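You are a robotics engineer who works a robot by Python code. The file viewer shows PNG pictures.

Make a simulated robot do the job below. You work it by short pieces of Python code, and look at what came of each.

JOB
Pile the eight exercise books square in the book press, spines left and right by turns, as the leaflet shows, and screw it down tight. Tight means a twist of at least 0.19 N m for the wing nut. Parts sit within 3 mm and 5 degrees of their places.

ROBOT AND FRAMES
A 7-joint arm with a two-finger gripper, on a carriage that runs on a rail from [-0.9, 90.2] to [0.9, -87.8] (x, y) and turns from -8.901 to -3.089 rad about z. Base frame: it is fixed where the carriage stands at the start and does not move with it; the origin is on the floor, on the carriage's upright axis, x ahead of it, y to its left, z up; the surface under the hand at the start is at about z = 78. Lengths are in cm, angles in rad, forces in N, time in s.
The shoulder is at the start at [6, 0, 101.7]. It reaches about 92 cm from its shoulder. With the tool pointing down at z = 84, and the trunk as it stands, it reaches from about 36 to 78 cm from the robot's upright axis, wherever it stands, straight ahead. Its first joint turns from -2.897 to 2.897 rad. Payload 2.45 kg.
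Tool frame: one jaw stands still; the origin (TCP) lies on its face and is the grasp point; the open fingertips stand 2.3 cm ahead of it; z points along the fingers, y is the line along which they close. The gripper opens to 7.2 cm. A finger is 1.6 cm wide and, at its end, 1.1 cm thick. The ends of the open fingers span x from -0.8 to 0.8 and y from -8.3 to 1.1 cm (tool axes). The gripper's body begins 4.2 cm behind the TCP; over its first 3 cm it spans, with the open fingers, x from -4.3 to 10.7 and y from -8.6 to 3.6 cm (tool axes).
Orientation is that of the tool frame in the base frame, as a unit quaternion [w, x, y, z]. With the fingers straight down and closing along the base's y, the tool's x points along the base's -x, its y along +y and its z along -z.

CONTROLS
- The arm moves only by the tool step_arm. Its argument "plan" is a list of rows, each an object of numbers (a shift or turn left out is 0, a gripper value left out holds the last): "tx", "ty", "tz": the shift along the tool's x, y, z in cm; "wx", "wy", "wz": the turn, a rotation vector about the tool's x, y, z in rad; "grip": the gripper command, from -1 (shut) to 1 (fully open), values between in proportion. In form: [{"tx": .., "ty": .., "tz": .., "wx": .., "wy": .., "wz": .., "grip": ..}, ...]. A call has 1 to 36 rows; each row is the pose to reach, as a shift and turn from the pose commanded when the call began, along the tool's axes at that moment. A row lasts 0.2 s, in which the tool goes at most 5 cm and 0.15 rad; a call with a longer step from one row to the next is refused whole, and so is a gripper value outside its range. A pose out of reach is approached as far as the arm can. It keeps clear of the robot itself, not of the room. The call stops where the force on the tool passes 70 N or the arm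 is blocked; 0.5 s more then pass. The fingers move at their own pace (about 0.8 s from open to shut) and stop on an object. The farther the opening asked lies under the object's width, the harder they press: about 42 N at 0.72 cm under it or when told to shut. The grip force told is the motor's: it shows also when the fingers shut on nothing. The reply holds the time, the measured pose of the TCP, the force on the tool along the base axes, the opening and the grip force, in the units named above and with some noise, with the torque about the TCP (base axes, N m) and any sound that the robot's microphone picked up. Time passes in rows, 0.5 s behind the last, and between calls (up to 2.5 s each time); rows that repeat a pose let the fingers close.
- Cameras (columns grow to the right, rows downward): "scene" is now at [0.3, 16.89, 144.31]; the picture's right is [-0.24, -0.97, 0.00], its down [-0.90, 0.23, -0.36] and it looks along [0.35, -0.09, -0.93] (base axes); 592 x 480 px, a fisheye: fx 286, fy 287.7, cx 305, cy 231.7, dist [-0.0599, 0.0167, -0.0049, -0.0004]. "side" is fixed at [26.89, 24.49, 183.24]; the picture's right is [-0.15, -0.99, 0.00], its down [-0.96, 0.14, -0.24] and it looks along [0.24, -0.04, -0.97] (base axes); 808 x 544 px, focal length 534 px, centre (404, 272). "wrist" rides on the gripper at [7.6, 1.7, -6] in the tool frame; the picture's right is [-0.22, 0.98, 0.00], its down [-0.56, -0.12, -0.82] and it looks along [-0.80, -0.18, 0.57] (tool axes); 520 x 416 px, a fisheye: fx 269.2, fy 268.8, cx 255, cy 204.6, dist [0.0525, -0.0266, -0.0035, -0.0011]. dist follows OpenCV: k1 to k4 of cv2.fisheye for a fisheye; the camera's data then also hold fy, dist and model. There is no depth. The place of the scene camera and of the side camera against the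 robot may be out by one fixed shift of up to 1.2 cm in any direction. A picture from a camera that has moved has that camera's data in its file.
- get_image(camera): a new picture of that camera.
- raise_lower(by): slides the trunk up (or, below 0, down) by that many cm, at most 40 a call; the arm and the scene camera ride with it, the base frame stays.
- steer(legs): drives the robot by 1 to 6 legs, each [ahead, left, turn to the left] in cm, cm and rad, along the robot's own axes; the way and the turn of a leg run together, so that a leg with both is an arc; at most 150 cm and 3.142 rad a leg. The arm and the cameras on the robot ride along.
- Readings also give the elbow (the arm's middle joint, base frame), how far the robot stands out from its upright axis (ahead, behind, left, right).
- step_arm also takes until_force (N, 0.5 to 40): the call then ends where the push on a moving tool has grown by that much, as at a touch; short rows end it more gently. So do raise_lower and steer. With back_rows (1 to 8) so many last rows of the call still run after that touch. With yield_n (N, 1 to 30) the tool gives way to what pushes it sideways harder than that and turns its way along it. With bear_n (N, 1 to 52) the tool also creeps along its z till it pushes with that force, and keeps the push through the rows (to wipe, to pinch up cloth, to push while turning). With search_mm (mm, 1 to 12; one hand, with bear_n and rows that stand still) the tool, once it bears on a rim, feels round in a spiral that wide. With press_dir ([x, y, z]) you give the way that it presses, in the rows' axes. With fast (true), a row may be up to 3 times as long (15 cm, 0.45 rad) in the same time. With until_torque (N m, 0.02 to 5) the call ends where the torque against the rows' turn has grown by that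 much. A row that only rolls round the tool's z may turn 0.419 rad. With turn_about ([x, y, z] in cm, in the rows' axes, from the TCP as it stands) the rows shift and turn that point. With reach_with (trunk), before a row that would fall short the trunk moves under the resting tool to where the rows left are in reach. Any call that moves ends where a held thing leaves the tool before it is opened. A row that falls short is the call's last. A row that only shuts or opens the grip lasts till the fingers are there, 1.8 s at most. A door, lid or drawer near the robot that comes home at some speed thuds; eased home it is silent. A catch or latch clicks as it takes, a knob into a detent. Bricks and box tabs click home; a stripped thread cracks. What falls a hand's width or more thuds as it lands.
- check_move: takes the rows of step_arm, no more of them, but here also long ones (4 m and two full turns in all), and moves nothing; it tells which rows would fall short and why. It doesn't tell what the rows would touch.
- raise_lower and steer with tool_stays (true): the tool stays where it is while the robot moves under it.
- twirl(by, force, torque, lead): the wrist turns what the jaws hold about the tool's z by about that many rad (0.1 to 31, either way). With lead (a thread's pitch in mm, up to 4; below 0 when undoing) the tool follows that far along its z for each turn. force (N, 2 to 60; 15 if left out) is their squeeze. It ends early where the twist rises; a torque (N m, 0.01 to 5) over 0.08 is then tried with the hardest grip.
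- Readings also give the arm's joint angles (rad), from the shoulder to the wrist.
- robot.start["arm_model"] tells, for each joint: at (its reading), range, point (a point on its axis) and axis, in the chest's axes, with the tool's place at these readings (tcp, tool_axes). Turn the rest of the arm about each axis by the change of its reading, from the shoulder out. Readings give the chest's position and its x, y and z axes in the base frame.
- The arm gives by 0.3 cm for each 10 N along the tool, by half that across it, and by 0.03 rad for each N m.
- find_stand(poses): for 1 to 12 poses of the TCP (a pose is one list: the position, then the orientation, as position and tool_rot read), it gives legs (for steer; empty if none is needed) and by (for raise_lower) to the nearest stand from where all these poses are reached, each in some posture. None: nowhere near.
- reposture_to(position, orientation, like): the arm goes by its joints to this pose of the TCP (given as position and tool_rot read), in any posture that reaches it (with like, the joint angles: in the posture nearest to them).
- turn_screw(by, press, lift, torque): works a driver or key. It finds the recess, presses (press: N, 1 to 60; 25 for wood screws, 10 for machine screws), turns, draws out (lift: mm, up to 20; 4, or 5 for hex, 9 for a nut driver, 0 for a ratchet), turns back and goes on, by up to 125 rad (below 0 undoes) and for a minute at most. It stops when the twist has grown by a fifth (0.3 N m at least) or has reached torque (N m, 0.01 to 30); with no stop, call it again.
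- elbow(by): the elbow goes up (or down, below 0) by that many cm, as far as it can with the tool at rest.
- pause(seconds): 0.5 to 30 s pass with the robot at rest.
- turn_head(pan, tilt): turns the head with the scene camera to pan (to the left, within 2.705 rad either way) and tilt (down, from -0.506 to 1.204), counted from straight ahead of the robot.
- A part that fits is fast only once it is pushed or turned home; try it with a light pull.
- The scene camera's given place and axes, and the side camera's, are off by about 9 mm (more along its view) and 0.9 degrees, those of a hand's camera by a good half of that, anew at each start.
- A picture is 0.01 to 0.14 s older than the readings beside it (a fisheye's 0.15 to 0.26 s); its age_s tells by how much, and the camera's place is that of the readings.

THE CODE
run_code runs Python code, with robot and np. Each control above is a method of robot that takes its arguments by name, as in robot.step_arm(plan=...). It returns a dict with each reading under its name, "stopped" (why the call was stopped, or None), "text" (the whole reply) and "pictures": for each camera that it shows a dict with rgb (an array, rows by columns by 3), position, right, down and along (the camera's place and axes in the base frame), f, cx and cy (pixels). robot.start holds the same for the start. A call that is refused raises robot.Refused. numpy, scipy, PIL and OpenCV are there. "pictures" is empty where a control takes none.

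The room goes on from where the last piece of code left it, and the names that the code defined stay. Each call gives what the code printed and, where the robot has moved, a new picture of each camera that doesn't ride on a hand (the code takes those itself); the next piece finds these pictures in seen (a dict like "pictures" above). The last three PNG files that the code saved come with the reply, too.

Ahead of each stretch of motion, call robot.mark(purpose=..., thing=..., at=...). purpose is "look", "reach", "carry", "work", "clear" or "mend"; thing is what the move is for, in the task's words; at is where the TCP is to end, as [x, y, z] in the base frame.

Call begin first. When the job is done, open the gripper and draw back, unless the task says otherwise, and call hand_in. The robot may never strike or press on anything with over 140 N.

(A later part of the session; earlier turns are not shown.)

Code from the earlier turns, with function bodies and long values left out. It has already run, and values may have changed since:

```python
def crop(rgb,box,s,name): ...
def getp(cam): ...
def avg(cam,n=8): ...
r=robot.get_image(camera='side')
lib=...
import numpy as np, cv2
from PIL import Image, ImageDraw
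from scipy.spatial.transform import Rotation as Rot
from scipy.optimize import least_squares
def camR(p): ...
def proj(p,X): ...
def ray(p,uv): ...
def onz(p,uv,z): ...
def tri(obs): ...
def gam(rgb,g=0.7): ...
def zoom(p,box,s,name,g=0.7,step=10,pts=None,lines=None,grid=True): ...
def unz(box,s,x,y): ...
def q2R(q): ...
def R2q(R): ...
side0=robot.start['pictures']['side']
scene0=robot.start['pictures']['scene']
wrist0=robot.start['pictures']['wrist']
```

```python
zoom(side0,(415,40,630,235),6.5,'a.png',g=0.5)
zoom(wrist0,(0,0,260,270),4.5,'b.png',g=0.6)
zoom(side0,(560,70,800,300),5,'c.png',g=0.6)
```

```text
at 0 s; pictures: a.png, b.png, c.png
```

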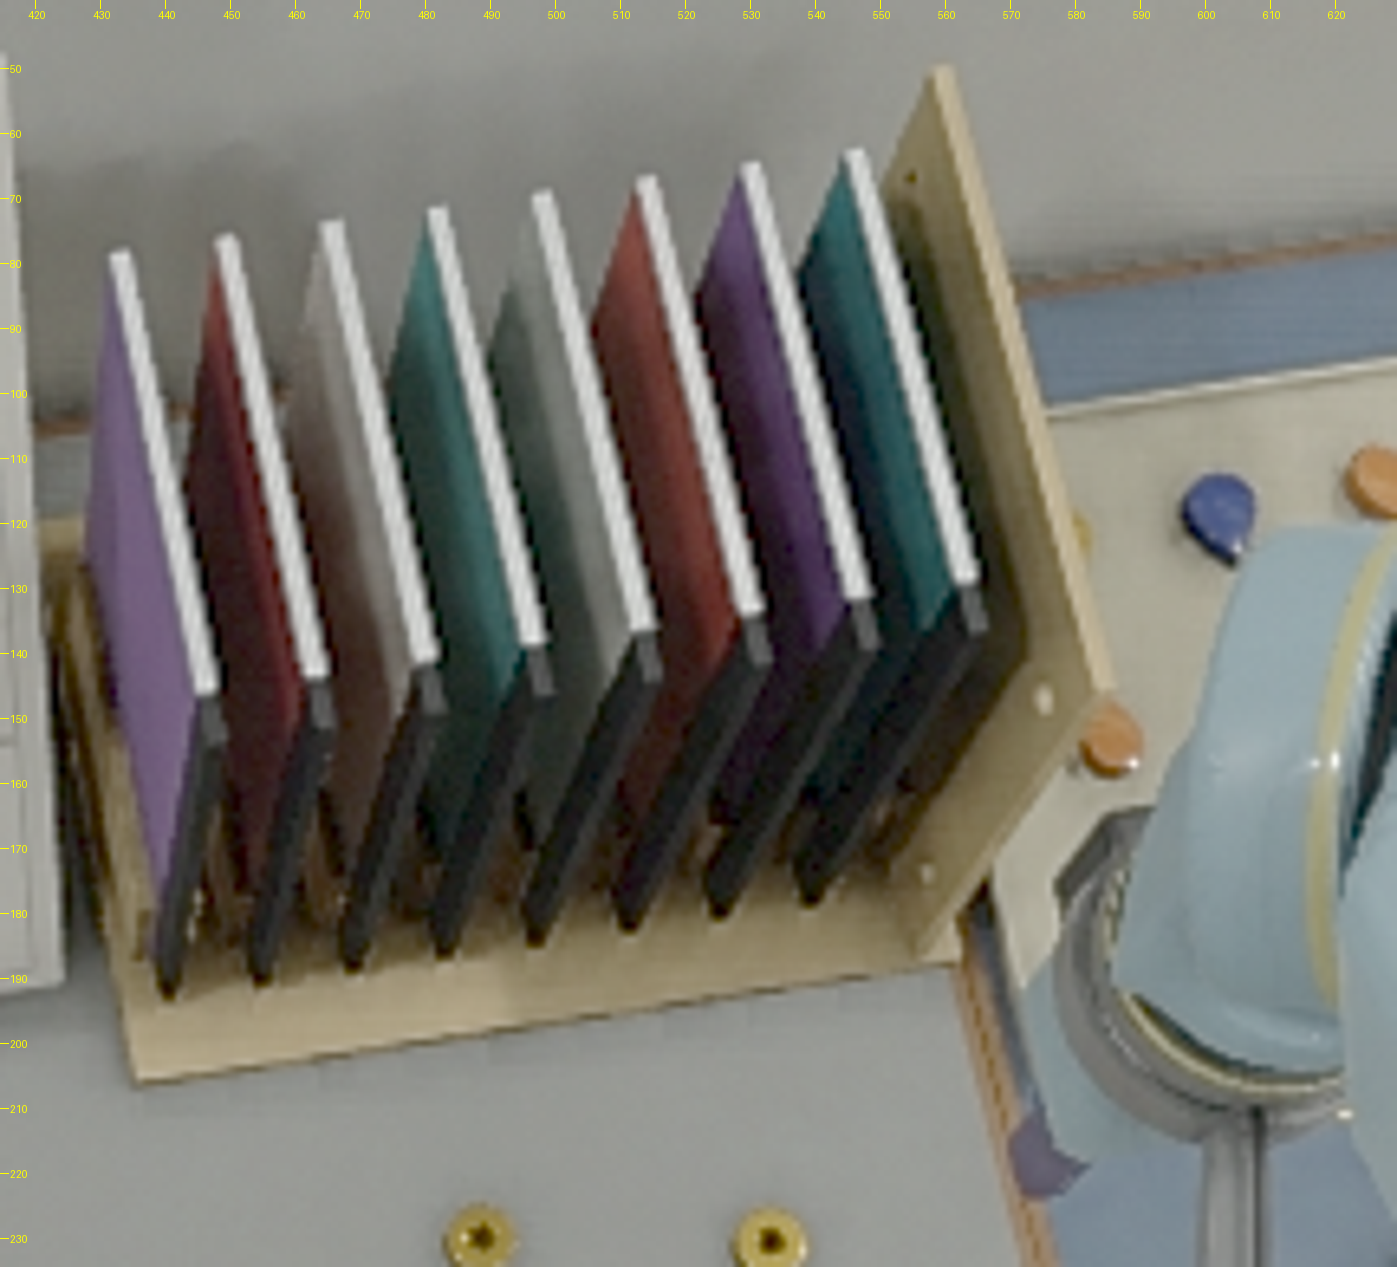

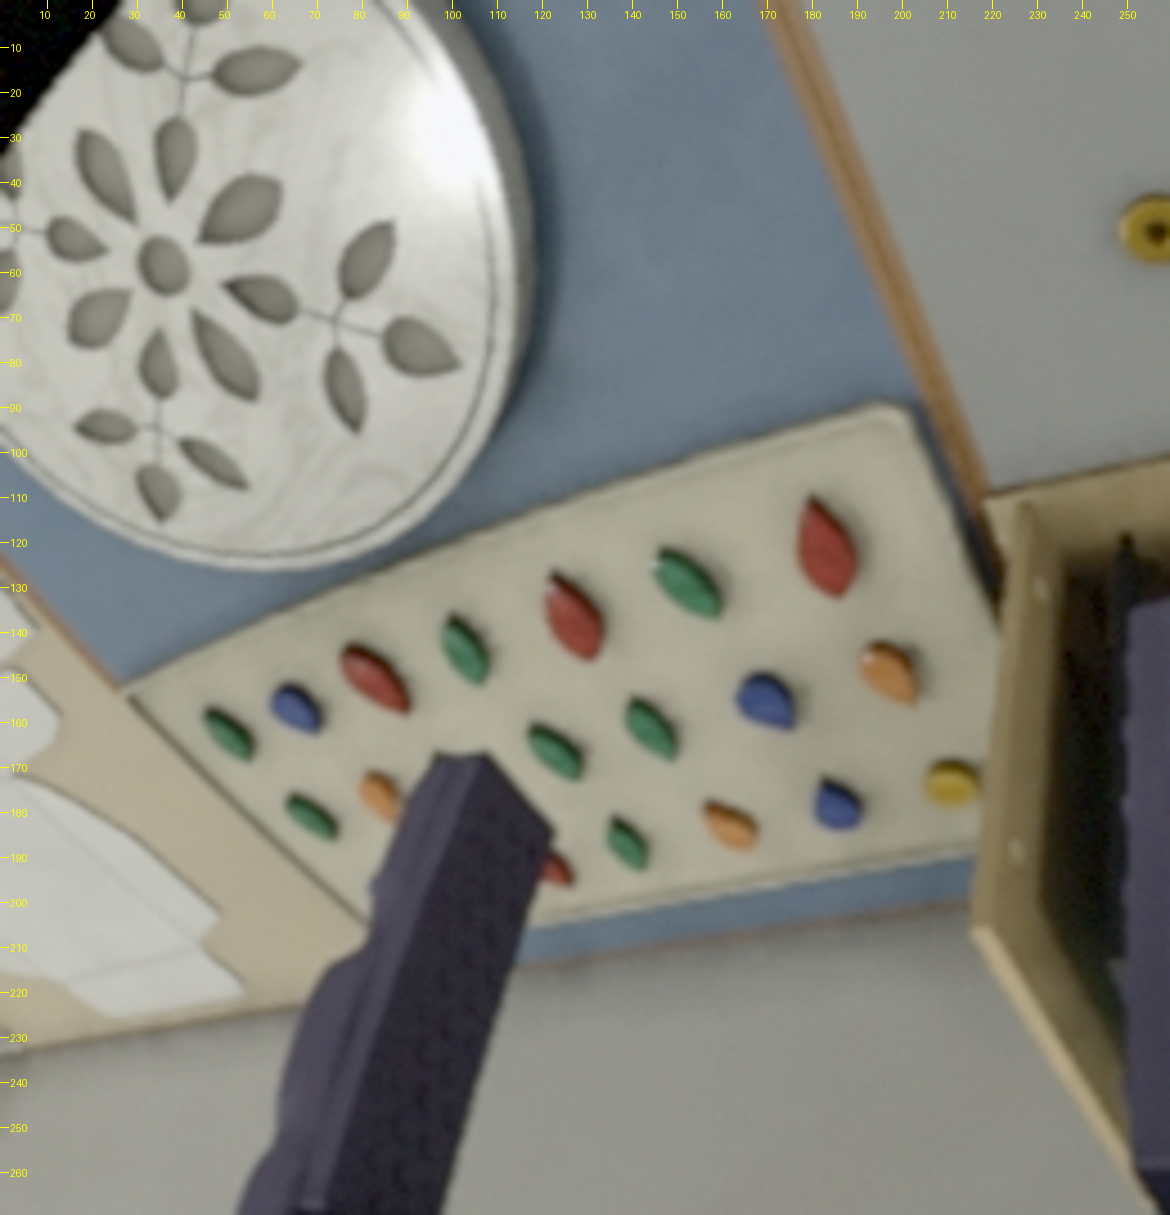

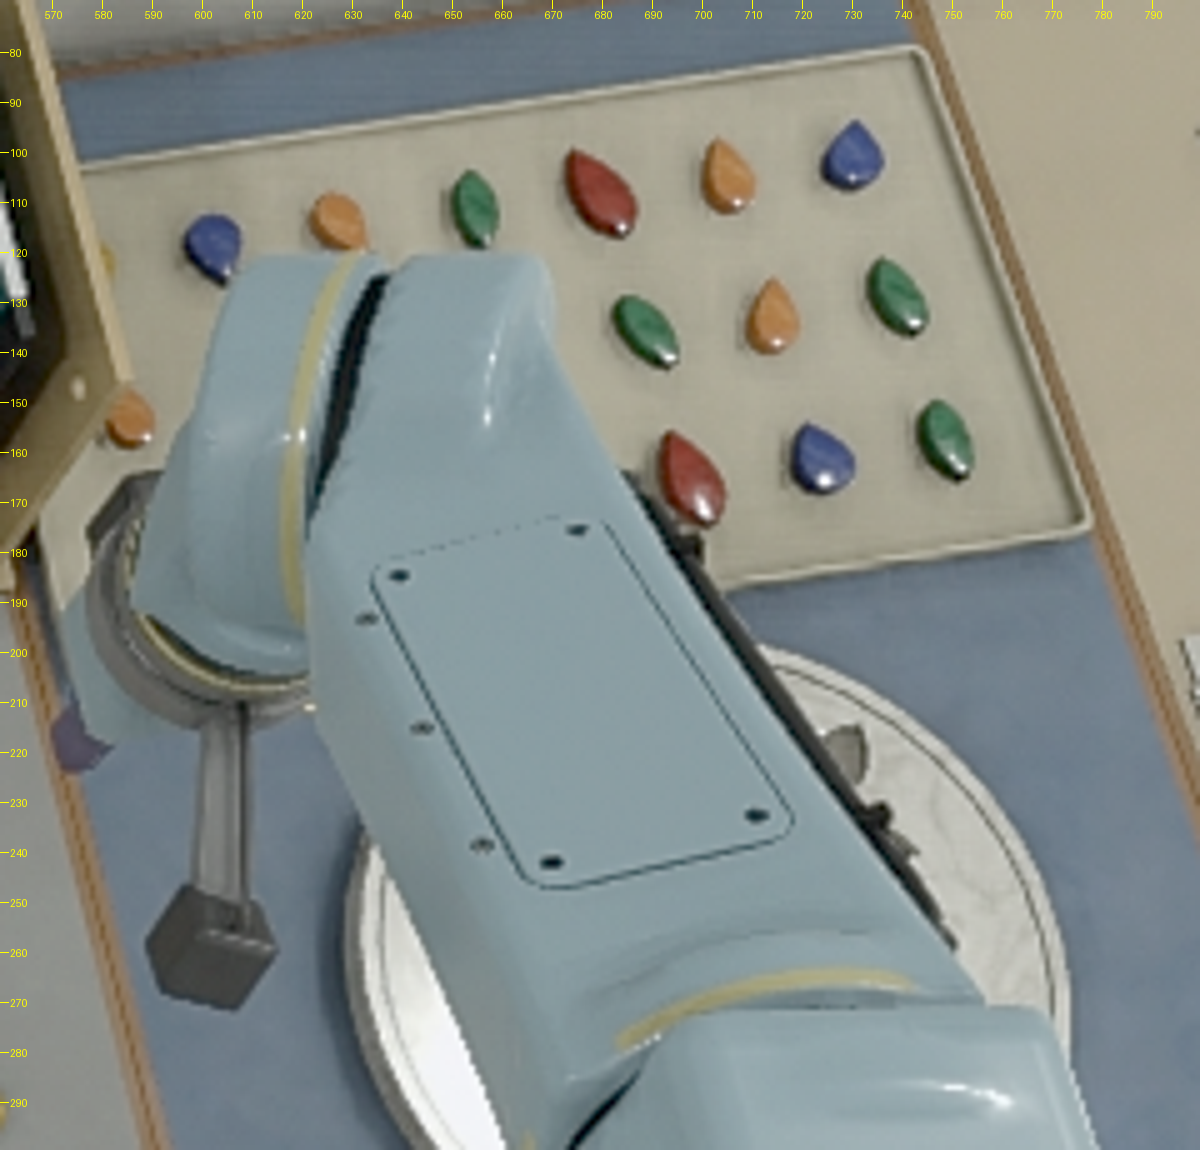

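```python
lib2=r'''
VIEWS={}; OBS=[]
def addview(name,p,kind,r=None):
    VIEWS[name]=dict(p=p,kind=kind)
def addobs(view,box,s,d,sig=0.5):
    for k,(x,y) in d.items():
        OBS[:]=[o for o in OBS if not(o[0]==view and o[1]==k)]
        OBS.append((view,k,unz(box,s,x,y) if box is not None else np.array([x,y],float),sig))
def corr(p,c):
    R=camR(p); q=dict(p)
    q['position']=np.array(p['position'],float)+R.T@c[:3]
    R2=Rot.from_rotvec(c[3:6]).as_matrix()@R
    q['right'],q['down'],q['along']=R2
    return q
CAL={'side':np.zeros(6),'scene':np.zeros(6),'wrist':np.zeros(6)}
PTS={}
def C(p,kind): return corr(p,CAL[kind])
def V(name): return C(VIEWS[name]['p'],VIEWS[name]['kind'])
def bundle(extra=None,verbose=True):
    from collections import Counter
    cnt=Counter(o[1] for o in OBS); names=[k for k in cnt if cnt[k]>=2]
    idx={k:i for i,k in enumerate(names)}
    X0=[PTS[k] if k in PTS else tri([(V(o[0]),o[2]) for o in OBS if o[1]==k])[0] for k in names]
    kinds=['side','scene','wrist']
    byv={}
    for o in OBS:
        if o[1] in idx: byv.setdefault(o[0],[]).append(o)
    sp={'side':[.9,.9,1.1,.012,.012,.012],'scene':[.9,.9,1.1,.012,.012,.012],'wrist':[.3,.3,.4,.007,.007,.007]}
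    vn=list(byv)
    def res(x,det=False):
        cal={k:x[6*i:6*i+6] for i,k in enumerate(kinds)}; X=x[18:18+3*len(names)].reshape(-1,3); J=x[18+3*len(names):].reshape(-1,6); out=[]; D=[]
        for j,v in enumerate(vn):
            os_=byv[v]
            p=corr(VIEWS[v]['p'],cal[VIEWS[v]['kind']]+J[j])
            e=proj(p,X[[idx[o[1]] for o in os_]])-np.array([o[2] for o in os_])
            D+= [(v,o[1],ee) for o,ee in zip(os_,e)]
            out.append((e/np.array([o[3] for o in os_])[:,None]).ravel())
            out.append(J[j]/(np.array([.04,.04,.04,.001,.001,.001]) if VIEWS[v]['kind']!='side' else 1e-4))
        for k in kinds: out.append(cal[k]/np.array(sp[k]))
        if extra: out.append(np.array(extra({k:X[i] for k,i in idx.items()},cal)))
        return D if det else np.concatenate(out)
    x0=np.r_[np.concatenate([CAL[k] for k in kinds]),np.ravel(X0),np.zeros(6*len(vn))]
    s=least_squares(res,x0,loss='soft_l1',f_scale=2.,x_scale='jac')
    for i,k in enumerate(kinds): CAL[k]=s.x[6*i:6*i+6]
    for k,i in idx.items(): PTS[k]=s.x[18+3*i:21+3*i]
    D=res(s.x,True)
    if verbose:
        print('rms',np.sqrt(np.mean([d[2]**2 for d in D])))
        for k in kinds: print(k,np.round(CAL[k],4))
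        print('big',[(v,k,np.round(e,1).tolist()) for v,k,e in D if np.abs(e).max()>1.3])
    return s
'''
open('lib2.py','w').write(lib2); exec(lib2)
np.set_printoptions(precision=2,suppress=True,linewidth=150)
addview('side0',side0,'side'); addview('scene0',scene0,'scene'); addview('w0',wrist0,'wrist')
addobs('side0',(225,210),6,dict(bBL=(72,457),bBR=(839,367),bFR=(916,1065),bFL=(106,1166),HL=(331,487),HR=(590,456),rtBL=(139,582),rtBR=(698,514),rtFL=(159,978),rtFR=(736,908),rbBL=(211,627),rbBR=(729,565),rbFL=(234,995),rbFR=(760,930),PL=(345,118),PR=(535,89),N1=(606,316),N2=(863,215)))
addobs('scene0',(130,125),9,dict(bBR=(797,328),bFR=(864,957),bFL=(118,1120),HL=(336,493),HR=(560,432),rtBL=(128,503),rtBR=(598,352),rtFL=(96,840),rtFR=(610,703),rbBL=(224,628),rbBR=(677,508),rbFL=(217,950),rbFR=(698,835),PL=(355,143),PR=(514,91)))
addobs('side0',(370,210),6,dict(T1=(171,484),T2=(518,426),T3=(618,925),T4=(258,988),tc1=(67,458),tc2=(610,366),tc3=(731,957),tc4=(163,1056),W1=(715,122),W2=(982,125),W3=(1111,491),W4=(1303,643),N3=(434,251),N4=(774,385)))
addobs('scene0',(220,115),8,dict(T1=(166,449),T2=(478,372),T3=(593,770),T4=(245,853),tc1=(78,440),tc2=(559,321),tc3=(701,791),tc4=(160,924),W1=(648,153),W2=(877,142),W3=(1022,396),W4=(1209,500),N3=(402,258),N4=(712,330)))
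addobs('w0',(200,0),4.5,dict(W1=(559,229),W2=(258,232),N3=(883,119),N2=(1235,229),N1=(1404,197),kFL=(849,381),kFR=(86,498),n1=(990,889),f1=(892,1105),n2=(894,902),f2=(813,1119),n3=(788,915),f3=(734,1130),n4=(679,930),f4=(652,1141),n5=(566,946),f5=(568,1153),n6=(455,961),f6=(484,1163),
  s1=(806,452),s2=(726,459),s3=(645,468),s4=(561,480),s5=(477,491),s6=(392,505),s7=(308,520),s8=(226,536),mn=(80,930)))
addobs('side0',(415,40),6.5,dict(n1=(207,694),f1=(119,252),n2=(317,678),f2=(225,236),n3=(425,662),f3=(331,221),n4=(534,645),f4=(437,207),n5=(643,630),f5=(542,191),n6=(752,614),f6=(646,176),n7=(859,599),f7=(750,162),n8=(967,583),f8=(854,149),mf=(943,66),mn=(1104,690),kFL=(135,1081),kFR=(960,961),
  s1=(168,997),s2=(261,985),s3=(353,970),s4=(445,957),s5=(536,945),s6=(628,932),s7=(720,918),s8=(810,905)))
addobs('scene0',(245,30),8,dict(n1=(147,352),f1=(98,180),n2=(232,336),f2=(171,165),n3=(313,326),f3=(244,154),n4=(393,312),f4=(315,144),n5=(473,302),f5=(388,135),n6=(550,293),f6=(460,125),n7=(628,282),f7=(531,118),n8=(704,276),f8=(601,113),kFL=(170,764),kFR=(797,657),mf=(652,82),
  g1=(931,431),g2=(1038,425),g3=(1144,421),g4=(880,533),g10=(992,522),g11=(1104,513),g12=(931,626),g13=(1052,615),g14=(1160,606),g15=(825,442)))
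addobs('side0',(560,70),5,dict(g1=(213,245),g2=(338,220),g3=(475,209),g4=(130,418),g5=(646,331),g6=(692,478),g7=(823,460),g8=(945,440),g9=(898,297)))
addobs('w0',(0,0),4.5,dict(g1=(838,805),g2=(731,825),g3=(628,842),g4=(889,672),g5=(555,750),g6=(375,678),g7=(296,708),g8=(229,733),g9=(311,816),g10=(766,700),g11=(651,728),g12=(827,549),g13=(689,582),g14=(574,617),g15=(951,783)))
def extra(P,cal):
    o=[]
    for grp,sg in ((['bBR','bFR','bFL','HL','HR','rbBL','rbBR','rbFL','rbFR'],.05),(['T1','T2','T3','T4','tc1','tc2','tc3','tc4'],.05),(['W1','W2','W3','W4'],.05),(['N1','N2','N3','N4'],.05),(['rtBL','rtBR','rtFL','rtFR'],.05),(['n%d'%i for i in range(1,9)]+['f%d'%i for i in range(1,9)],.05),(['g%d'%i for i in range(1,16)],.1),(['s%d'%i for i in range(1,9)],.05),(['PL','PR'],.05)):
        z=np.array([P[k][2] for k in grp if k in P]); o+=list((z-z.mean())/sg)
    for k in ('BL','BR','FL','FR'): o+=list((P['rt'+k]-P['rb'+k])[:2]/.1)
    return o
s=bundle(extra)
for k in sorted(PTS): print(k,PTS[k])
```

```text
rms 1.096769768758508
side [-0.55 -0.09  0.67 -0.    0.    0.  ]
scene [ 0.26 -1.08 -1.98 -0.01 -0.01  0.  ]
wrist [-0.03 -0.12 -0.01  0.   -0.   -0.  ]
big [('side0', 'g5', [-1.9, 0.4]), ('w0', 'g5', [-19.1, 5.3])]
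HL [52.17 45.84 80.56]
HR [51.95 37.41 80.56]
N1 [57.13 36.55 78.25]
N2 [59.49 27.61 78.27]
N3 [56.07 13.   78.27]
N4 [49.74  2.47 78.27]
PL [62.67 43.2  86.02]
PR [62.75 37.15 86.02]
T1 [49.18 22.96 79.08]
T2 [49.43 11.31 79.08]
T3 [32.83 10.92 79.08]
T4 [32.62 22.6  79.08]
W1 [59.21  2.65 78.03]
W2 [57.74 -6.37 78.03]
W3 [44.54 -7.99 78.03]
W4 [ 38.63 -13.2   78.04]
bBR [53.69 28.98 80.56]
bFL [31.78 54.64 80.55]
bFR [31.09 29.44 80.55]
f1 [83.57 11.33 96.58]
f2 [83.67  8.29 96.58]
f3 [83.67  5.29 96.58]
f4 [83.68  2.27 96.58]
f5 [83.76 -0.77 96.58]
f6 [83.8  -3.8  96.58]
f7 [83.8  -6.79 96.57]
f8 [83.77 -9.79 96.57]
g1 [ 80.53 -26.36  78.14]
g10 [ 73.45 -26.6   78.14]
g11 [ 73.58 -32.51  78.13]
g12 [ 66.78 -20.82  78.14]
g13 [ 66.7  -26.74  78.14]
g14 [ 66.83 -32.36  78.14]
g15 [ 80.39 -20.74  78.13]
g2 [ 80.79 -32.12  78.1 ]
g3 [ 80.52 -38.06  78.13]
g4 [ 73.17 -20.87  78.18]
g5 [ 73.78 -43.45  78.04]
g6 [ 66.79 -43.88  78.13]
g7 [ 66.84 -49.6   78.14]
g8 [ 66.92 -55.02  78.15]
g9 [ 73.71 -55.04  78.15]
kFL [65.99 12.68 77.93]
kFR [ 66.21 -14.4   77.97]
mf [ 86.06 -12.84  96.58]
mn [ 66.35 -12.95  96.66]
n1 [69.94 11.07 96.57]
n2 [69.9   8.1  96.59]
n3 [69.9   5.1  96.57]
n4 [69.95  2.1  96.57]
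n5 [69.97 -0.92 96.58]
n6 [70.   -3.9  96.58]
n7 [70.03 -6.94 96.58]
n8 [70.06 -9.96 96.57]
rbBL [48.11 50.06 80.57]
rbBR [47.71 33.41 80.56]
rbFL [36.43 50.36 80.56]
rbFR [36.   33.78 80.56]
rtBL [48.08 50.01 88.9 ]
rtBR [47.73 33.41 88.93]
rtFL [36.44 50.35 88.91]
rtFR [36.01 33.73 88.92]
s1 [68.59 11.17 78.31]
s2 [68.56  8.14 78.31]
s3 [68.6   5.15 78.31]
s4 [68.64  2.13 78.31]
s5 [68.62 -0.86 78.31]
s6 [68.65 -3.9  78.31]
s7 [68.7  -6.92 78.31]
s8 [68.75 -9.92 78.31]
tc1 [50.55 26.21 79.08]
tc2 [50.99  7.94 79.08]
tc3 [31.29  7.58 79.08]
tc4 [30.94 25.86 79.08]
at 0 s; pictures: none, as the robot has not moved
```

```python
OBS[:]=[o for o in OBS if o[1]!='g5']; PTS.pop('g5',None)
s=bundle(extra)
lib3=r'''
AM=robot.start['arm_model']
AX=np.array(AM['axis'],float); AX/=np.linalg.norm(AX,axis=1)[:,None]; AP=np.array(AM['point'],float); AT=np.array(AM['at']); RG=np.array(AM['range'])
TR0=np.array(AM['tool_axes'],float).T; TP0=np.array(AM['tcp'],float)
def rv(a,t):
    K=np.array([[0,-a[2],a[1]],[a[2],0,-a[0]],[-a[1],a[0],0]]); return np.eye(3)+np.sin(t)*K+(1-np.cos(t))*K@K
def Rx(t): return rv([1,0,0],t)
def Ry(t): return rv([0,1,0],t)
def Rz(t): return rv([0,0,1],t)
def fk(q,stand=(0,0,0,101.7),full=False):
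    R=Rz(stand[2]); t=np.array([stand[0],stand[1],stand[3]],float); P=[];A=[]
    for i in range(7):
        P.append(R@AP[i]+t); A.append(R@AX[i])
        Ri=rv(AX[i],q[i]-AT[i]); t=t+R@(AP[i]-Ri@AP[i]); R=R@Ri
    p=R@TP0+t; Rt=R@TR0
    return (p,Rt,np.array(P),np.array(A)) if full else (p,Rt)
def logR(R): return Rot.from_matrix(R).as_rotvec()
def ik(p,R,q0,stand=(0,0,0,101.7),it=60):
    q=np.array(q0,float)
    for _ in range(it):
        pc,Rc,P,A=fk(q,stand,True)
        e=np.r_[(np.array(p)-pc)/30,logR(R@Rc.T)]
        if np.linalg.norm(e)<1e-4: break
        J=np.r_[np.cross(A,pc-P).T/30,A.T]
        dq=J.T@np.linalg.solve(J@J.T+1e-4*np.eye(6),e); m=np.abs(dq).max()
        q=np.clip(q+dq*min(1,.3/m),RG[:,0],RG[:,1])
    return q,np.linalg.norm(e)
RD=np.diag([-1.,1,-1])
'''
open('lib3.py','w').write(lib3); exec(lib3)
q0=np.array(robot.start['joint angles'])
print(fk(q0))
qs=np.linspace(0.035,1,30); print([(round(a,2),round(np.linalg.norm(fk([0,0,0,a,0,0,0],full=True)[2][5]-[6,0,101.7]),1)) for a in qs[::3]])
RA=np.array([[0,-1,0],[0,0,-1],[1,0,0]],float).T
RB=np.array([[0,1,0],[0,0,1],[1,0,0]],float).T
from scipy.spatial.transform import Slerp
def sim(way,q,stand):
    out=[]
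    p,R=fk(q,stand)
    for (p1,R1) in way:
        w=logR(R1@R.T); n=max(2,int(max(np.linalg.norm(np.array(p1)-p)/3,np.linalg.norm(w)/.1))); em=0
        for i in range(1,n+1):
            q,e=ik(p+(np.array(p1)-p)*i/n,Rot.from_rotvec(w*i/n).as_matrix()@R,q,stand); em=max(em,e)
        p,R=np.array(p1,float),R1
        print(np.round(p1,1),np.round(q,2),'err %.3f'%em,'elbow',fk(q,stand,True)[2][3].round(0))
    return q
for stand in [(0,0,0,101.7),(0,0,0.6,101.7)]:
  for RR in (RA,RB):
    print(stand)
    Rp=Ry(-0.35)@RD
    q,_=ik([50.5,-5,108],RD,q0,stand)
    sim([([76,8,103],Rp),([76,8,97],Rp),([58,8,103],Rp),([30,42,95],RR),([29,42,81],RR)],q,stand)
```

```text
rms 0.18130617744101685
side [-0.61 -0.1   0.68  0.   -0.    0.  ]
scene [ 0.27 -1.07 -1.96 -0.01 -0.01  0.  ]
wrist [-0.03 -0.12 -0.01  0.   -0.   -0.  ]
big []
(array([ 50.58,  -5.07, 108.01]), array([[-1., -0.,  0.],
       [-0.,  1.,  0.],
       [-0.,  0., -1.]]))
[(np.float64(0.04), np.float64(73.1)), (np.float64(0.13), np.float64(73.3)), (np.float64(0.23), np.float64(73.4)), (np.float64(0.33), np.float64(73.3)), (np.float64(0.43), np.float64(72.9)), (np.float64(0.53), np.float64(72.5)), (np.float64(0.63), np.float64(71.8)), (np.float64(0.73), np.float64(70.9)), (np.float64(0.83), np.float64(69.9)), (np.float64(0.93), np.float64(68.7))]
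(0, 0, 0, 101.7)
[ 76   8 103] [-0.17  0.82 -0.09  1.07 -0.25  1.06 -0.18] err 0.000 elbow [ 38.   5. 127.]
[76  8 97] [-0.16  0.87 -0.08  1.16 -0.21  0.89 -0.13] err 0.000 elbow [ 39.   5. 125.]
[ 58   8 103] [-0.26  0.39 -0.11  1.87 -0.18  0.62  0.02] err 0.000 elbow [ 25.   5. 138.]
[30 42 95] [-2.28  1.42 -1.24  2.12 -1.19  0.46  1.03] err 0.000 elbow [-17.  33. 107.]
[29 42 81] [-2.24  1.64 -1.01  1.98 -1.06  0.59  1.11] err 0.000 elbow [-16.  34.  97.]
(0, 0, 0, 101.7)
[ 76   8 103] [-0.17  0.82 -0.09  1.07 -0.25  1.06 -0.18] err 0.000 elbow [ 38.   5. 127.]
[76  8 97] [-0.16  0.87 -0.08  1.16 -0.21  0.89 -0.13] err 0.000 elbow [ 39.   5. 125.]
[ 58   8 103] [-0.26  0.39 -0.11  1.87 -0.18  0.62  0.02] err 0.000 elbow [ 25.   5. 138.]
[30 42 95] [-1.46  0.83 -0.03  2.12  2.03 -1.84  1.97] err 0.000 elbow [ 10.  32. 126.]
[29 42 81] [-1.51  1.19 -0.06  1.98  2.06 -1.83  2.17] err 0.000 elbow [  9.  39. 113.]
(0, 0, 0.6, 101.7)
[ 76   8 103] [ 0.38  0.86 -0.33  1.02 -0.01  1.11 -0.39] err 0.000 elbow [ 38.   9. 125.]
[76  8 97] [ 0.38  0.91 -0.31  1.11  0.06  0.94 -0.36] err 0.000 elbow [ 39.  10. 124.]
[ 58   8 103] [ 0.23  0.42 -0.36  1.85  0.07  0.64 -0.28] err 0.000 elbow [ 24.   9. 137.]
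[30 42 95] [-1.73  1.68 -1.44  2.23 -0.28  0.12  0.38] err 0.000 elbow [-20.  35.  97.]
[29 42 81] [-1.77  1.91 -1.21  2.08 -0.16  0.28  0.51] err 0.000 elbow [-20.  32.  87.]
(0, 0, 0.6, 101.7)
[ 76   8 103] [ 0.38  0.86 -0.33  1.02 -0.01  1.11 -0.39] err 0.000 elbow [ 38.   9. 125.]
[76  8 97] [ 0.38  0.91 -0.31  1.11  0.06  0.94 -0.36] err 0.000 elbow [ 39.  10. 124.]
[ 58   8 103] [ 0.23  0.42 -0.36  1.85  0.07  0.64 -0.28] err 0.000 elbow [ 24.   9. 137.]
[30 42 95] [-0.5   0.85  0.37  2.23  2.14 -2.28  2.24] err 0.000 elbow [ 19.  33. 126.]
[29 42 81] [-0.62  1.2   0.23  2.08  2.15 -2.28  2.47] err 0.000 elbow [ 18.  40. 113.]
at 0 s; pictures: none, as the robot has not moved
```

```python
rng=np.random.default_rng(0)
def sols(p,R,stand=(0,0,0,101.7),n=60,q3=None):
    out=[]
    for _ in range(n):
        q=rng.uniform(RG[:,0],RG[:,1]); q[0]=-np.arctan2(p[1]-stand[1],p[0]-6)+stand[2]; q[1]=.8; q[2]=rng.normal()*.1; q[3]=1.5
        q,e=ik(p,R,q,stand)
        if e<1e-3 and abs(q[2])<.5: out.append(q)
    out.sort(key=lambda q:(np.sign(q[5]),q[2])); return out
for nm,RR in (('A',RA),('B',RB)):
    print(nm)
    for q in sols([29,42,81],RR)[::3]: print(q, fk(q,full=True)[2][3].round(0))
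poses=[[62.7,43.2,86]+R2q(RD),[76,11,97]+R2q(Ry(-.3)@RD),[76,-13,103]+R2q(Ry(-.3)@RD),[29,42,81]+R2q(RA),[29,42,81]+R2q(RB),[38.6,-13,80]+R2q(RD),[48,50,90]+R2q(RD)]
print(robot.find_stand(poses=poses))
```

```text
A
[-1.74  1.23 -0.34  1.98  2.04 -1.49 -1.11] [  1.  39. 112.]
[-1.6   1.2  -0.17  1.98  2.05 -1.69 -1.03] [  6.  39. 113.]
[-1.5   1.19 -0.06  1.98  2.06 -1.84 -0.97] [  9.  39. 113.]
[-1.25  1.21  0.25  1.98  2.16 -2.26 -0.78] [ 17.  38. 113.]
[-1.79  1.25 -0.4   1.98 -1.91  1.41  1.2 ] [ -1.  39. 111.]
[-1.58  1.19 -0.15  1.98 -2.14  1.72  1.08] [  6.  39. 113.]
[-1.38  1.19  0.1   1.98 -2.41  2.04  0.89] [ 13.  38. 113.]
[-1.27  1.2   0.22  1.98 -2.58  2.22  0.76] [ 17.  38. 113.]
B
[-1.73  1.23 -0.34  1.98  2.04 -1.49  2.03] [  1.  39. 112.]
[-1.7   1.22 -0.29  1.98  2.04 -1.55  2.06] [  2.  39. 112.]
[-1.63  1.2  -0.21  1.98  2.04 -1.65  2.1 ] [  5.  39. 113.]
[-1.37  1.19  0.1   1.98  2.1  -2.05  2.27] [ 13.  38. 113.]
[-1.35  1.19  0.13  1.98  2.11 -2.1   2.29] [ 14.  38. 113.]
[-1.13  1.24  0.39  1.98  2.26 -2.52  2.51] [ 21.  36. 111.]
[-1.55  1.19 -0.11  1.98 -2.19  1.77 -2.09] [  7.  39. 113.]
[-1.25  1.21  0.25  1.98 -2.62  2.27 -2.41] [ 17.  38. 113.]
{'stopped': None, 'text': 'legs: None\nby: None', 'legs': None, 'by': None, 'pictures': {}}
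at 0 s; pictures: scene, side
```

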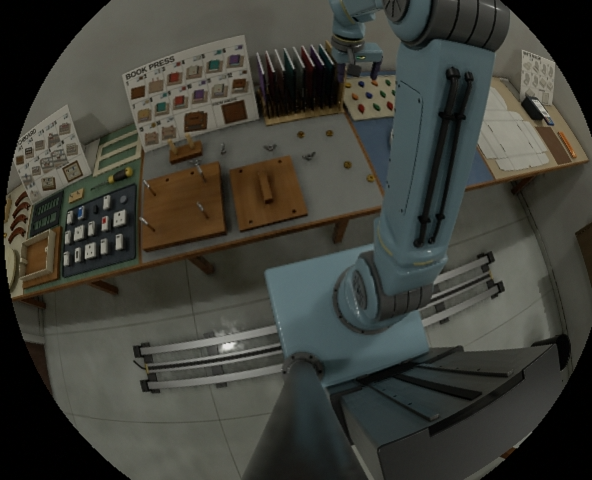

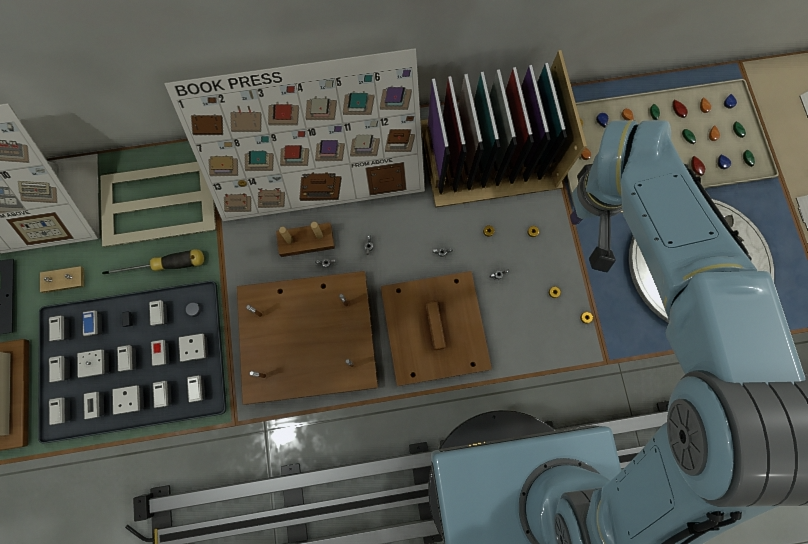

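```python
for P in poses: print(np.round(P,2), robot.find_stand(poses=[P])['text'].replace('\n','; '))
CMD={'p':np.array([50.56,-5.06,107.97]),'R':RD.copy()}
def rows_of(way,p0=None,R0=None):
    p0=CMD['p'] if p0 is None else p0; R0=CMD['R'] if R0 is None else R0
    rows=[]
    for w in way:
        p,R=w[0],w[1]
        t=R0.T@(np.array(p,float)-p0); r=logR(R0.T@R)
        d=dict(tx=float(t[0]),ty=float(t[1]),tz=float(t[2]),wx=float(r[0]),wy=float(r[1]),wz=float(r[2]))
        if len(w)>2 and w[2] is not None: d['grip']=float(w[2])
        rows.append(d)
    return rows
def chk(way):
    r=robot.check_move(plan=rows_of(way)); print(r['text']); return r
Rp=Ry(-.3)@RD
chk([([76,8,103],Rp),([76,8,97],Rp),([58,8,103],Rp),([30,42,95],RA),([29,42,81],RA)])
chk([([76,8,103],Rp),([76,8,97],Rp),([58,8,103],Rp),([30,42,95],RB),([29,42,81],RB)])
chk([([62.7,43.2,96],RD),([62.7,43.2,86],RD)])
```

```text
[62.7 43.2 86.   0.   0.   1.   0. ] legs: [[-0.28, 28.89, 0.0]]; by: 0.0
[76.   11.   97.    0.15  0.    0.99  0.  ] legs: []; by: 0.0
[ 76.   -13.   103.     0.15   0.     0.99   0.  ] legs: [[0.06, -6.54, 0.0]]; by: 0.0
[29.  42.  81.  -0.5  0.5 -0.5  0.5] legs: []; by: 0.0
[29.  42.  81.   0.5  0.5  0.5  0.5] legs: []; by: 0.0
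[ 38.6 -13.   80.    0.    0.    1.    0. ] legs: []; by: 0.0
[48. 50. 90.  0.  0.  1.  0.] legs: [[-0.08, 8.46, 0.0]]; by: 0.0
every row is in reach
every row is in reach
every row is in reach
at 0 s; pictures: scene, side
```

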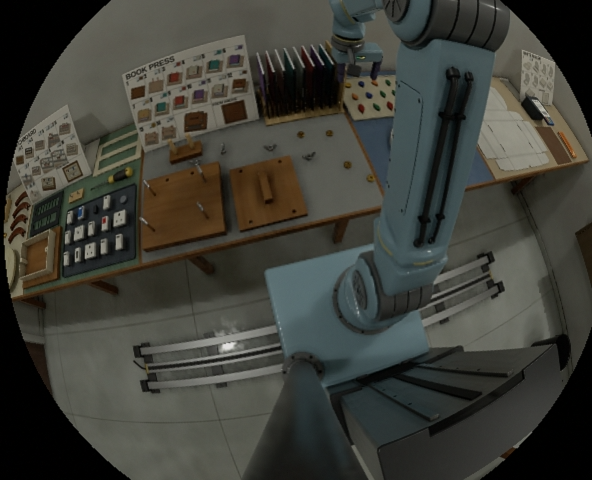

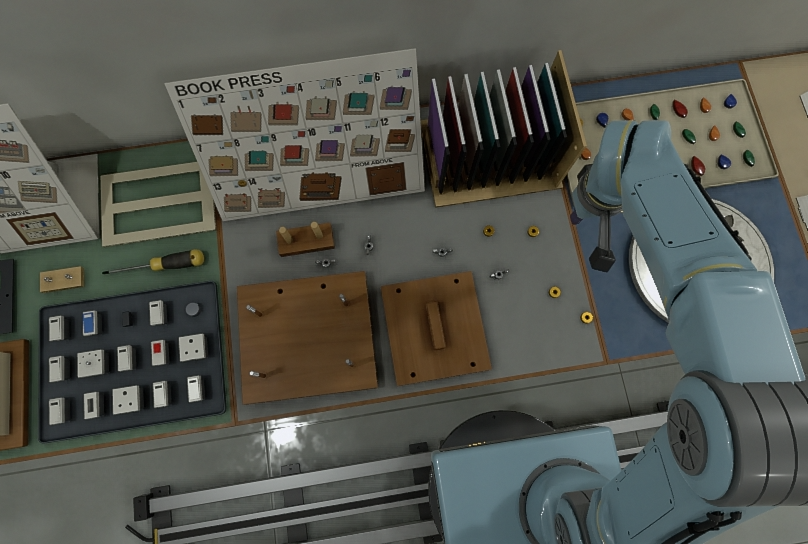

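```python
def toolcam(p,pos,R):
    q=dict(p); q['position']=R.T@(np.array(p['position'])-pos)
    for k in ('right','down','along'): q[k]=R.T@np.array(p[k])
    return q
WT0=toolcam(wrist0,np.array(robot.start['position']),q2R(robot.start['tool_rot']))
print({k:np.round(v,4).tolist() for k,v in WT0.items() if k in('position','right','down','along')})
def seg(a,b,n=12): return np.linspace(np.array(a,float),np.array(b,float),n)
def fingerlines(cam,w):
    L=[]
    for y in (0,-w):
        for x in (-.8,.8): L.append(proj(cam,seg([x,y,-4.2],[x,y,2.3])))
        L.append(proj(cam,seg([-.8,y,2.3],[.8,y,2.3])))
    L.append(proj(cam,seg([.8,0,2.3],[.8,1.1,2.3]))); L.append(proj(cam,seg([.8,-w,2.3],[.8,-w-1.1,2.3])))
    return L
zoom(wrist0,(40,110,320,310),5,'a.png',g=0.5,lines=fingerlines(C(WT0,'wrist'),7.2))
zoom(side0,(400,380,700,544),4,'b.png')
zoom(scene0,(250,220,460,410),5,'c.png')
```

```text
{'position': [7.6, 1.61, -5.93], 'right': [-0.2174, 0.9761, 0.0003], 'down': [-0.56, -0.1245, -0.8191], 'along': [-0.7994, -0.1782, 0.5737]}
at 0 s; pictures: a.png, b.png, c.png
```

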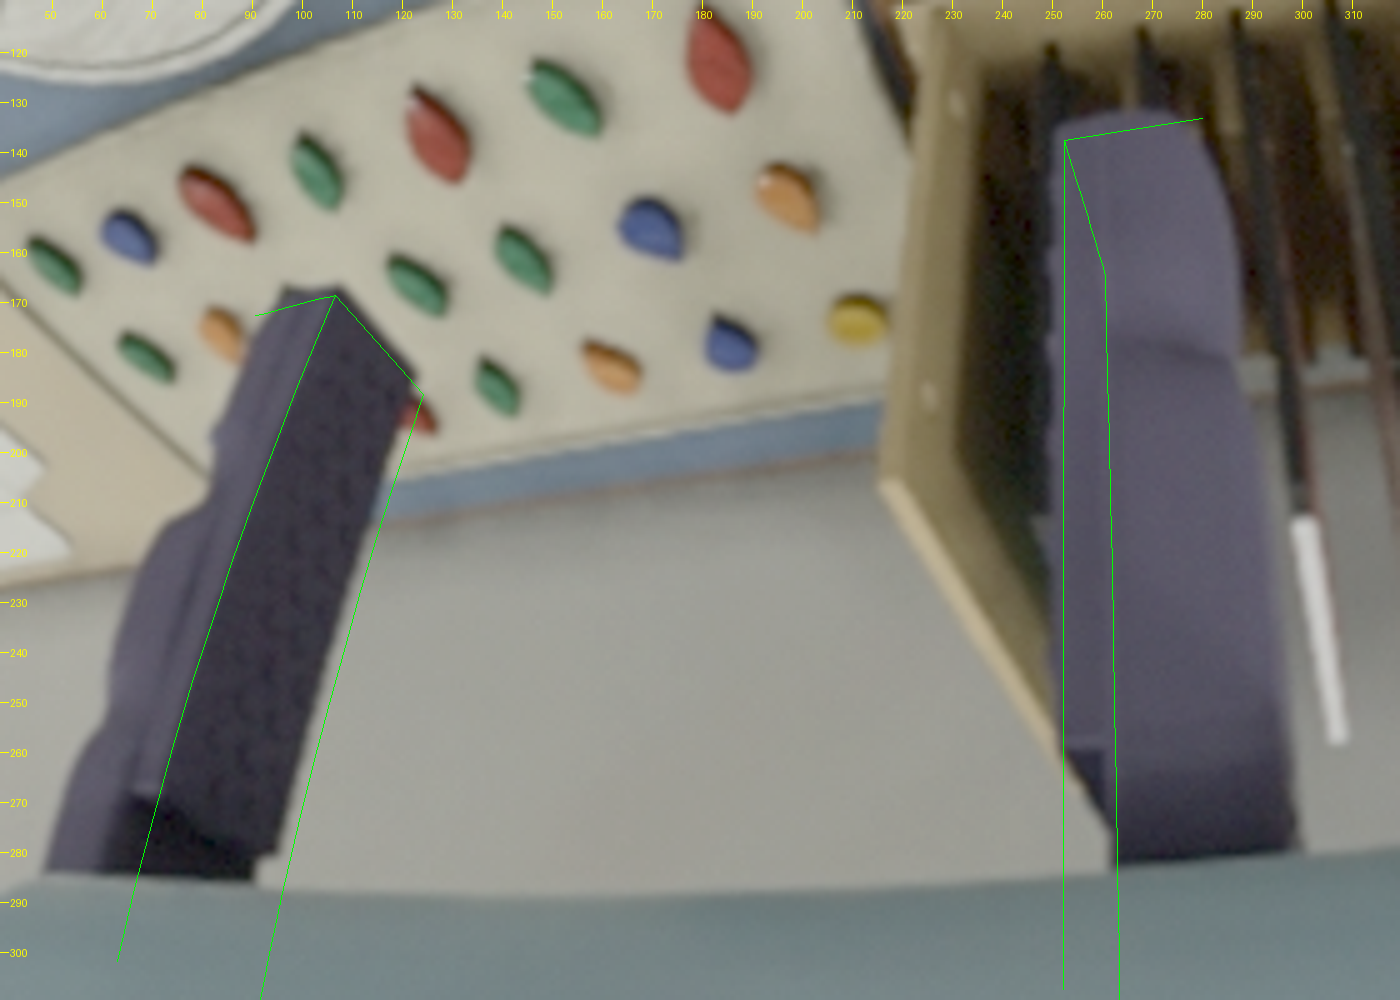

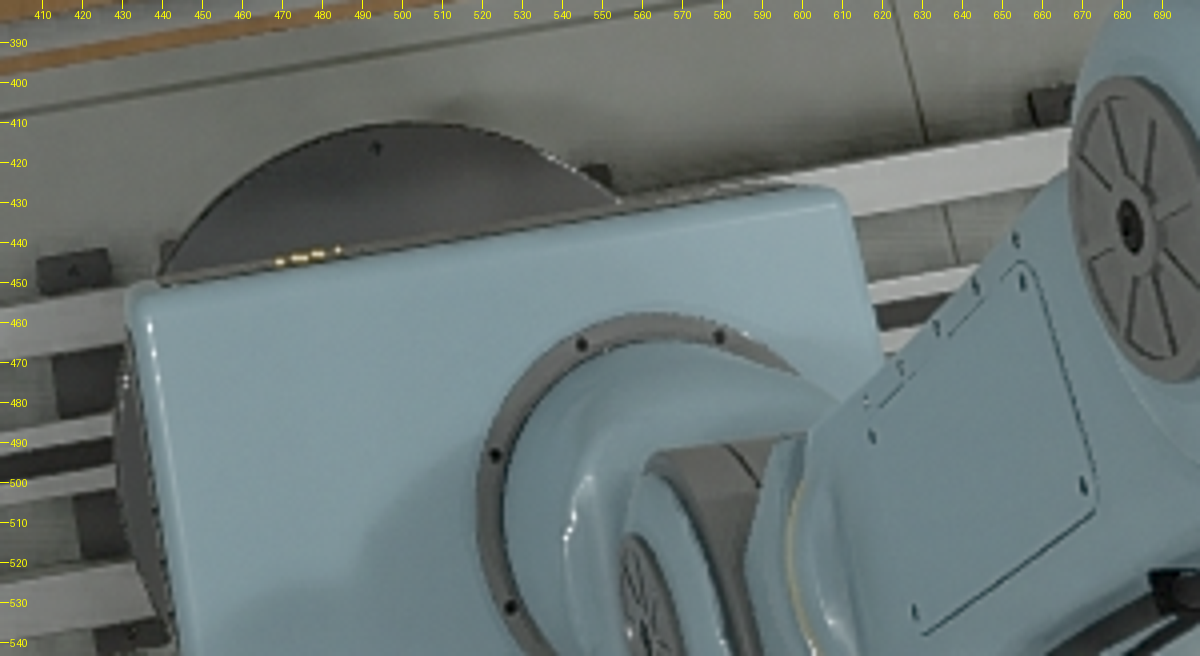

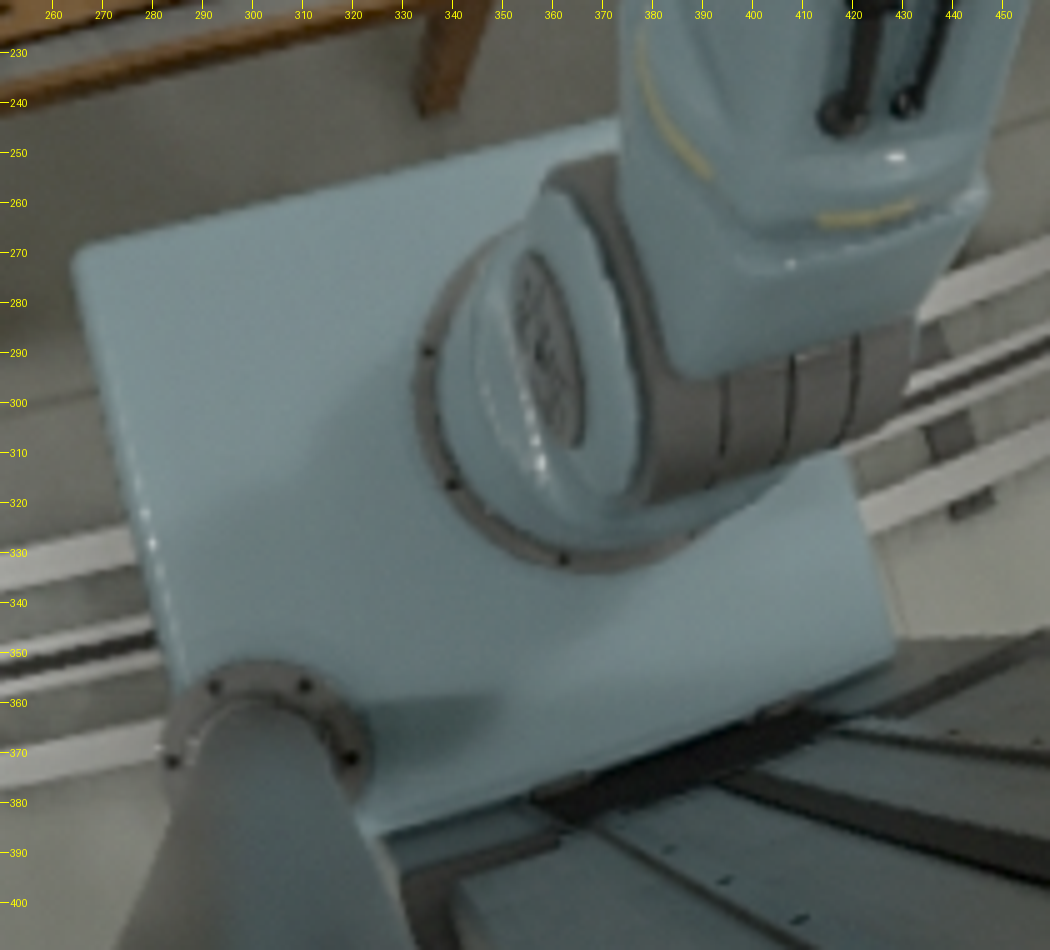

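```python
print('chest corner',tri([(V('side0'),np.array([432,451])),(V('scene0'),np.array([264,270]))]))
lib4=r'''
LAST={}
def G(w): return float(np.clip(w/3.6-1,-1,1))
def show(r):
    LAST['r']=r
    R=q2R(r['tool_rot'])
    print('t',r['t'],'pos',r['position'],'dcmd',np.round(np.array(r['position'])-CMD['p'],2),'drot',np.round(logR(R@CMD['R'].T),4).tolist(),'F',r['wrist_force'],'T',r['ft_torque'],'w',r['gripper_width'],'gf',r['gripper_force'],'stop',r['stopped'])
    print('   q',r['joint angles'],'elbow',r['elbow'],'trunk',r['trunk travel left (down, up)'])
    known=('t:','position','tool_rot','wrist_force:','ft_torque','gripper_','joint angles','elbow','trunk','robot x','stands out','chest','head pan')
    for l in r['text'].split('\n'):
        if l and not l.startswith(known): print('   |',l)
def flow(way,v=4.0,w=0.12,blend=4.,ease=True,p0=None,R0=None):
    """dense rows through way points (p,R,grip) with rounded corners"""
    p=CMD['p'] if p0 is None else p0; R=CMD['R'] if R0 is None else R0
    P=[np.array(p,float)];Rs=[R];Gs=[None];S=[0.]
    for wp in way:
        p1=np.array(wp[0],float); R1=wp[1]; g=wp[2] if len(wp)>2 else None
        vv=wp[3] if len(wp)>3 else v
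        a=logR(R1@R.T); d=max(np.linalg.norm(p1-p)/vv,np.linalg.norm(a)/w,1e-3)
        n=max(1,int(np.ceil(d*10)))
        for i in range(1,n+1):
            P.append(p+(p1-p)*i/n); Rs.append(Rot.from_rotvec(a*i/n).as_matrix()@R); Gs.append(g); S.append(S[-1]+d/n)
        p,R=p1,R1
    P=np.array(P); S=np.array(S); Q=np.array([Rot.from_matrix(r).as_quat() for r in Rs])
    for i in range(1,len(Q)):
        if Q[i]@Q[i-1]<0: Q[i]*=-1
    T=S[-1]; h=blend/4.   # box filter half width in rows
    tot=T+(2*h if ease else 0); n=max(1,int(np.ceil(tot-1e-6))); out=[]
    for i in range(1,n+1):
        s=(-h+tot*i/n) if ease else T*i/n
        hh=h if ease else min(h,s,T-s)
        ss=np.clip(s+np.linspace(-hh,hh,15),0,T)
        pp=np.array([np.interp(ss,S,P[:,k]).mean() for k in range(3)]); qq=np.array([np.interp(ss,S,Q[:,k]).mean() for k in range(4)])
        j=min(np.searchsorted(S,np.clip(s,1e-6,T)),len(S)-1)
        out.append((pp,Rot.from_quat(qq/np.linalg.norm(qq)).as_matrix(),Gs[j]))
    out[-1]=(P[-1],Rs[-1],Gs[-1])
    return out
def sync(r):
    CMD['p']=np.array(r['position'],float); CMD['R']=q2R(r['tool_rot'])
def run(pts,quiet=False,**kw):
    r=None
    for i in range(0,len(pts),36):
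        ch=pts[i:i+36]
        r=robot.step_arm(plan=rows_of(ch),**kw)
        if r['stopped'] or any(k in kw for k in('bear_n','yield_n')):
            show(r); sync(r); return r
        CMD['p']=np.array(ch[-1][0],float); CMD['R']=ch[-1][1]
    if not quiet: show(r)
    LAST['r']=r
    return r
def go(way,v=4.0,w=0.12,blend=4.,ease=True,**kw):
    return run(flow(way,v,w,blend,ease),**kw)
def grip(w,n=1):
    return run([(CMD['p'],CMD['R'],G(w))]*n)
def mark(purpose,thing,at): robot.mark(purpose=purpose,thing=thing,at=[float(x) for x in at])
def getp(cam): return robot.get_image(camera=cam)['pictures'][cam]
'''
open('lib4.py','w').write(lib4); exec(lib4)
mark('reach','peg',[50.5,0,108])
r=robot.steer(legs=[[0,5,0]]); show(r); print(r['text'])
```

```text
chest corner (array([18.45, 21.34, 81.53]), [array([-0.5,  0.3]), array([ 0.4, -0.2])])
t 1.1 pos [50.45, -0.38, 107.91] dcmd [-0.11  4.68 -0.06] drot [0.0, 0.0, 0.0] F [-0.7, -0.8, -0.1] T [-0.02, 0.0, -0.01] w 7.21 gf 0.1 stop None
   q [0.028, 0.286, -0.108, 1.827, -0.297, 1.208, -0.482] elbow [21.13, 3.96, 139.35] trunk [-50.0, 9.0]
t: 1.1
position: [50.45, -0.38, 107.91]
tool_rot: [0.0, 0.0, 1.0, 0.0]
wrist_force: [-0.7, -0.8, -0.1]
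ft_torque: [-0.02, 0.0, -0.01]
gripper_width: 7.21
gripper_force: 0.1
joint angles: [0.028, 0.286, -0.108, 1.827, -0.297, 1.208, -0.482]
elbow: [21.13, 3.96, 139.35]
trunk travel left (down, up): [-50.0, 9.0]
robot x, y, heading: [0.06, 5.19, 0.004]
stands out: [56.6, 22.8, 106.5, 113.8]
chest position: [-0.09, 4.89, 101.75]
chest axes: [[1.0, 0.0, -0.0001], [0.0, 1.0, -0.0001], [0.0001, 0.0001, 1.0]]
head pan, tilt: [-0.244, 1.201]
at 1 s; pictures: scene, side
```

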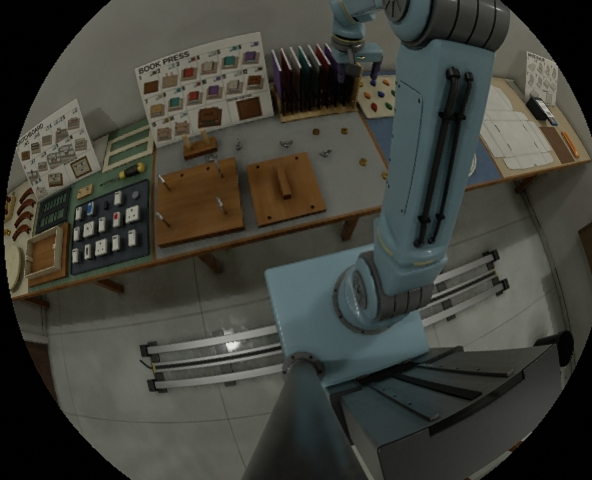

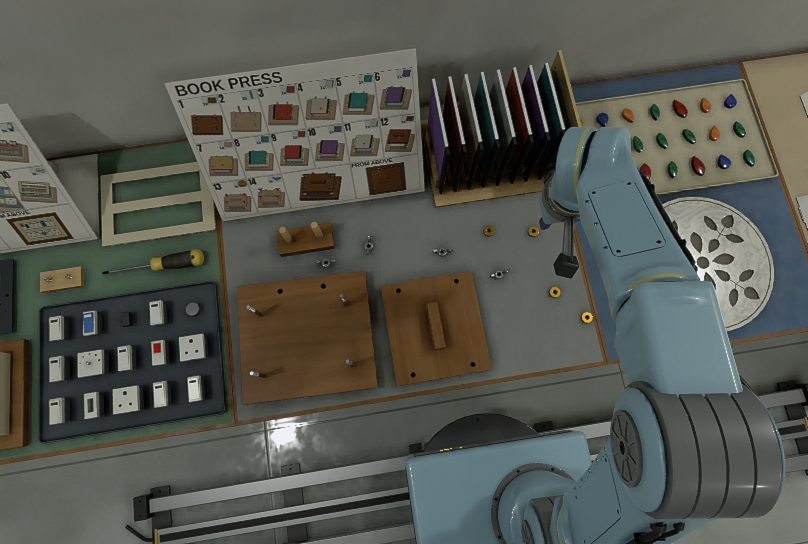

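```python
CMD['p']=np.array([50.5,-0.27,107.95]); CMD['R']=RD.copy()
w1=getp('wrist'); addview('w1',w1,'wrist'); addview('scene1',seen['scene'],'scene')
mark('reach','peg',[62.75,37.9,86.5])
r=go([([52,34,99],RD,G(2.6))])
w2=getp('wrist'); addview('w2',w2,'wrist')
ks=[k for k in PTS]
zoom(w2,(0,0,520,300),3,'a.png',step=20,pts=proj(V('w2'),[PTS[k] for k in ks]))
```

```text
t 3.8 pos [51.88, 33.95, 98.85] dcmd [-0.12 -0.05 -0.15] drot [0.0, 0.0, 0.0] F [0.5, -0.2, 0.7] T [-0.01, 0.01, -0.02] w 2.58 gf 0.0 stop None
   q [-0.553, 0.595, 0.017, 1.607, -0.311, 1.1, 0.278] elbow [27.95, 18.44, 133.2] trunk [-50.0, 9.0]
   | joints allow a turn about the tool's z of: [4.538, -3.84]
at 4 s; pictures: scene, side, a.png
```

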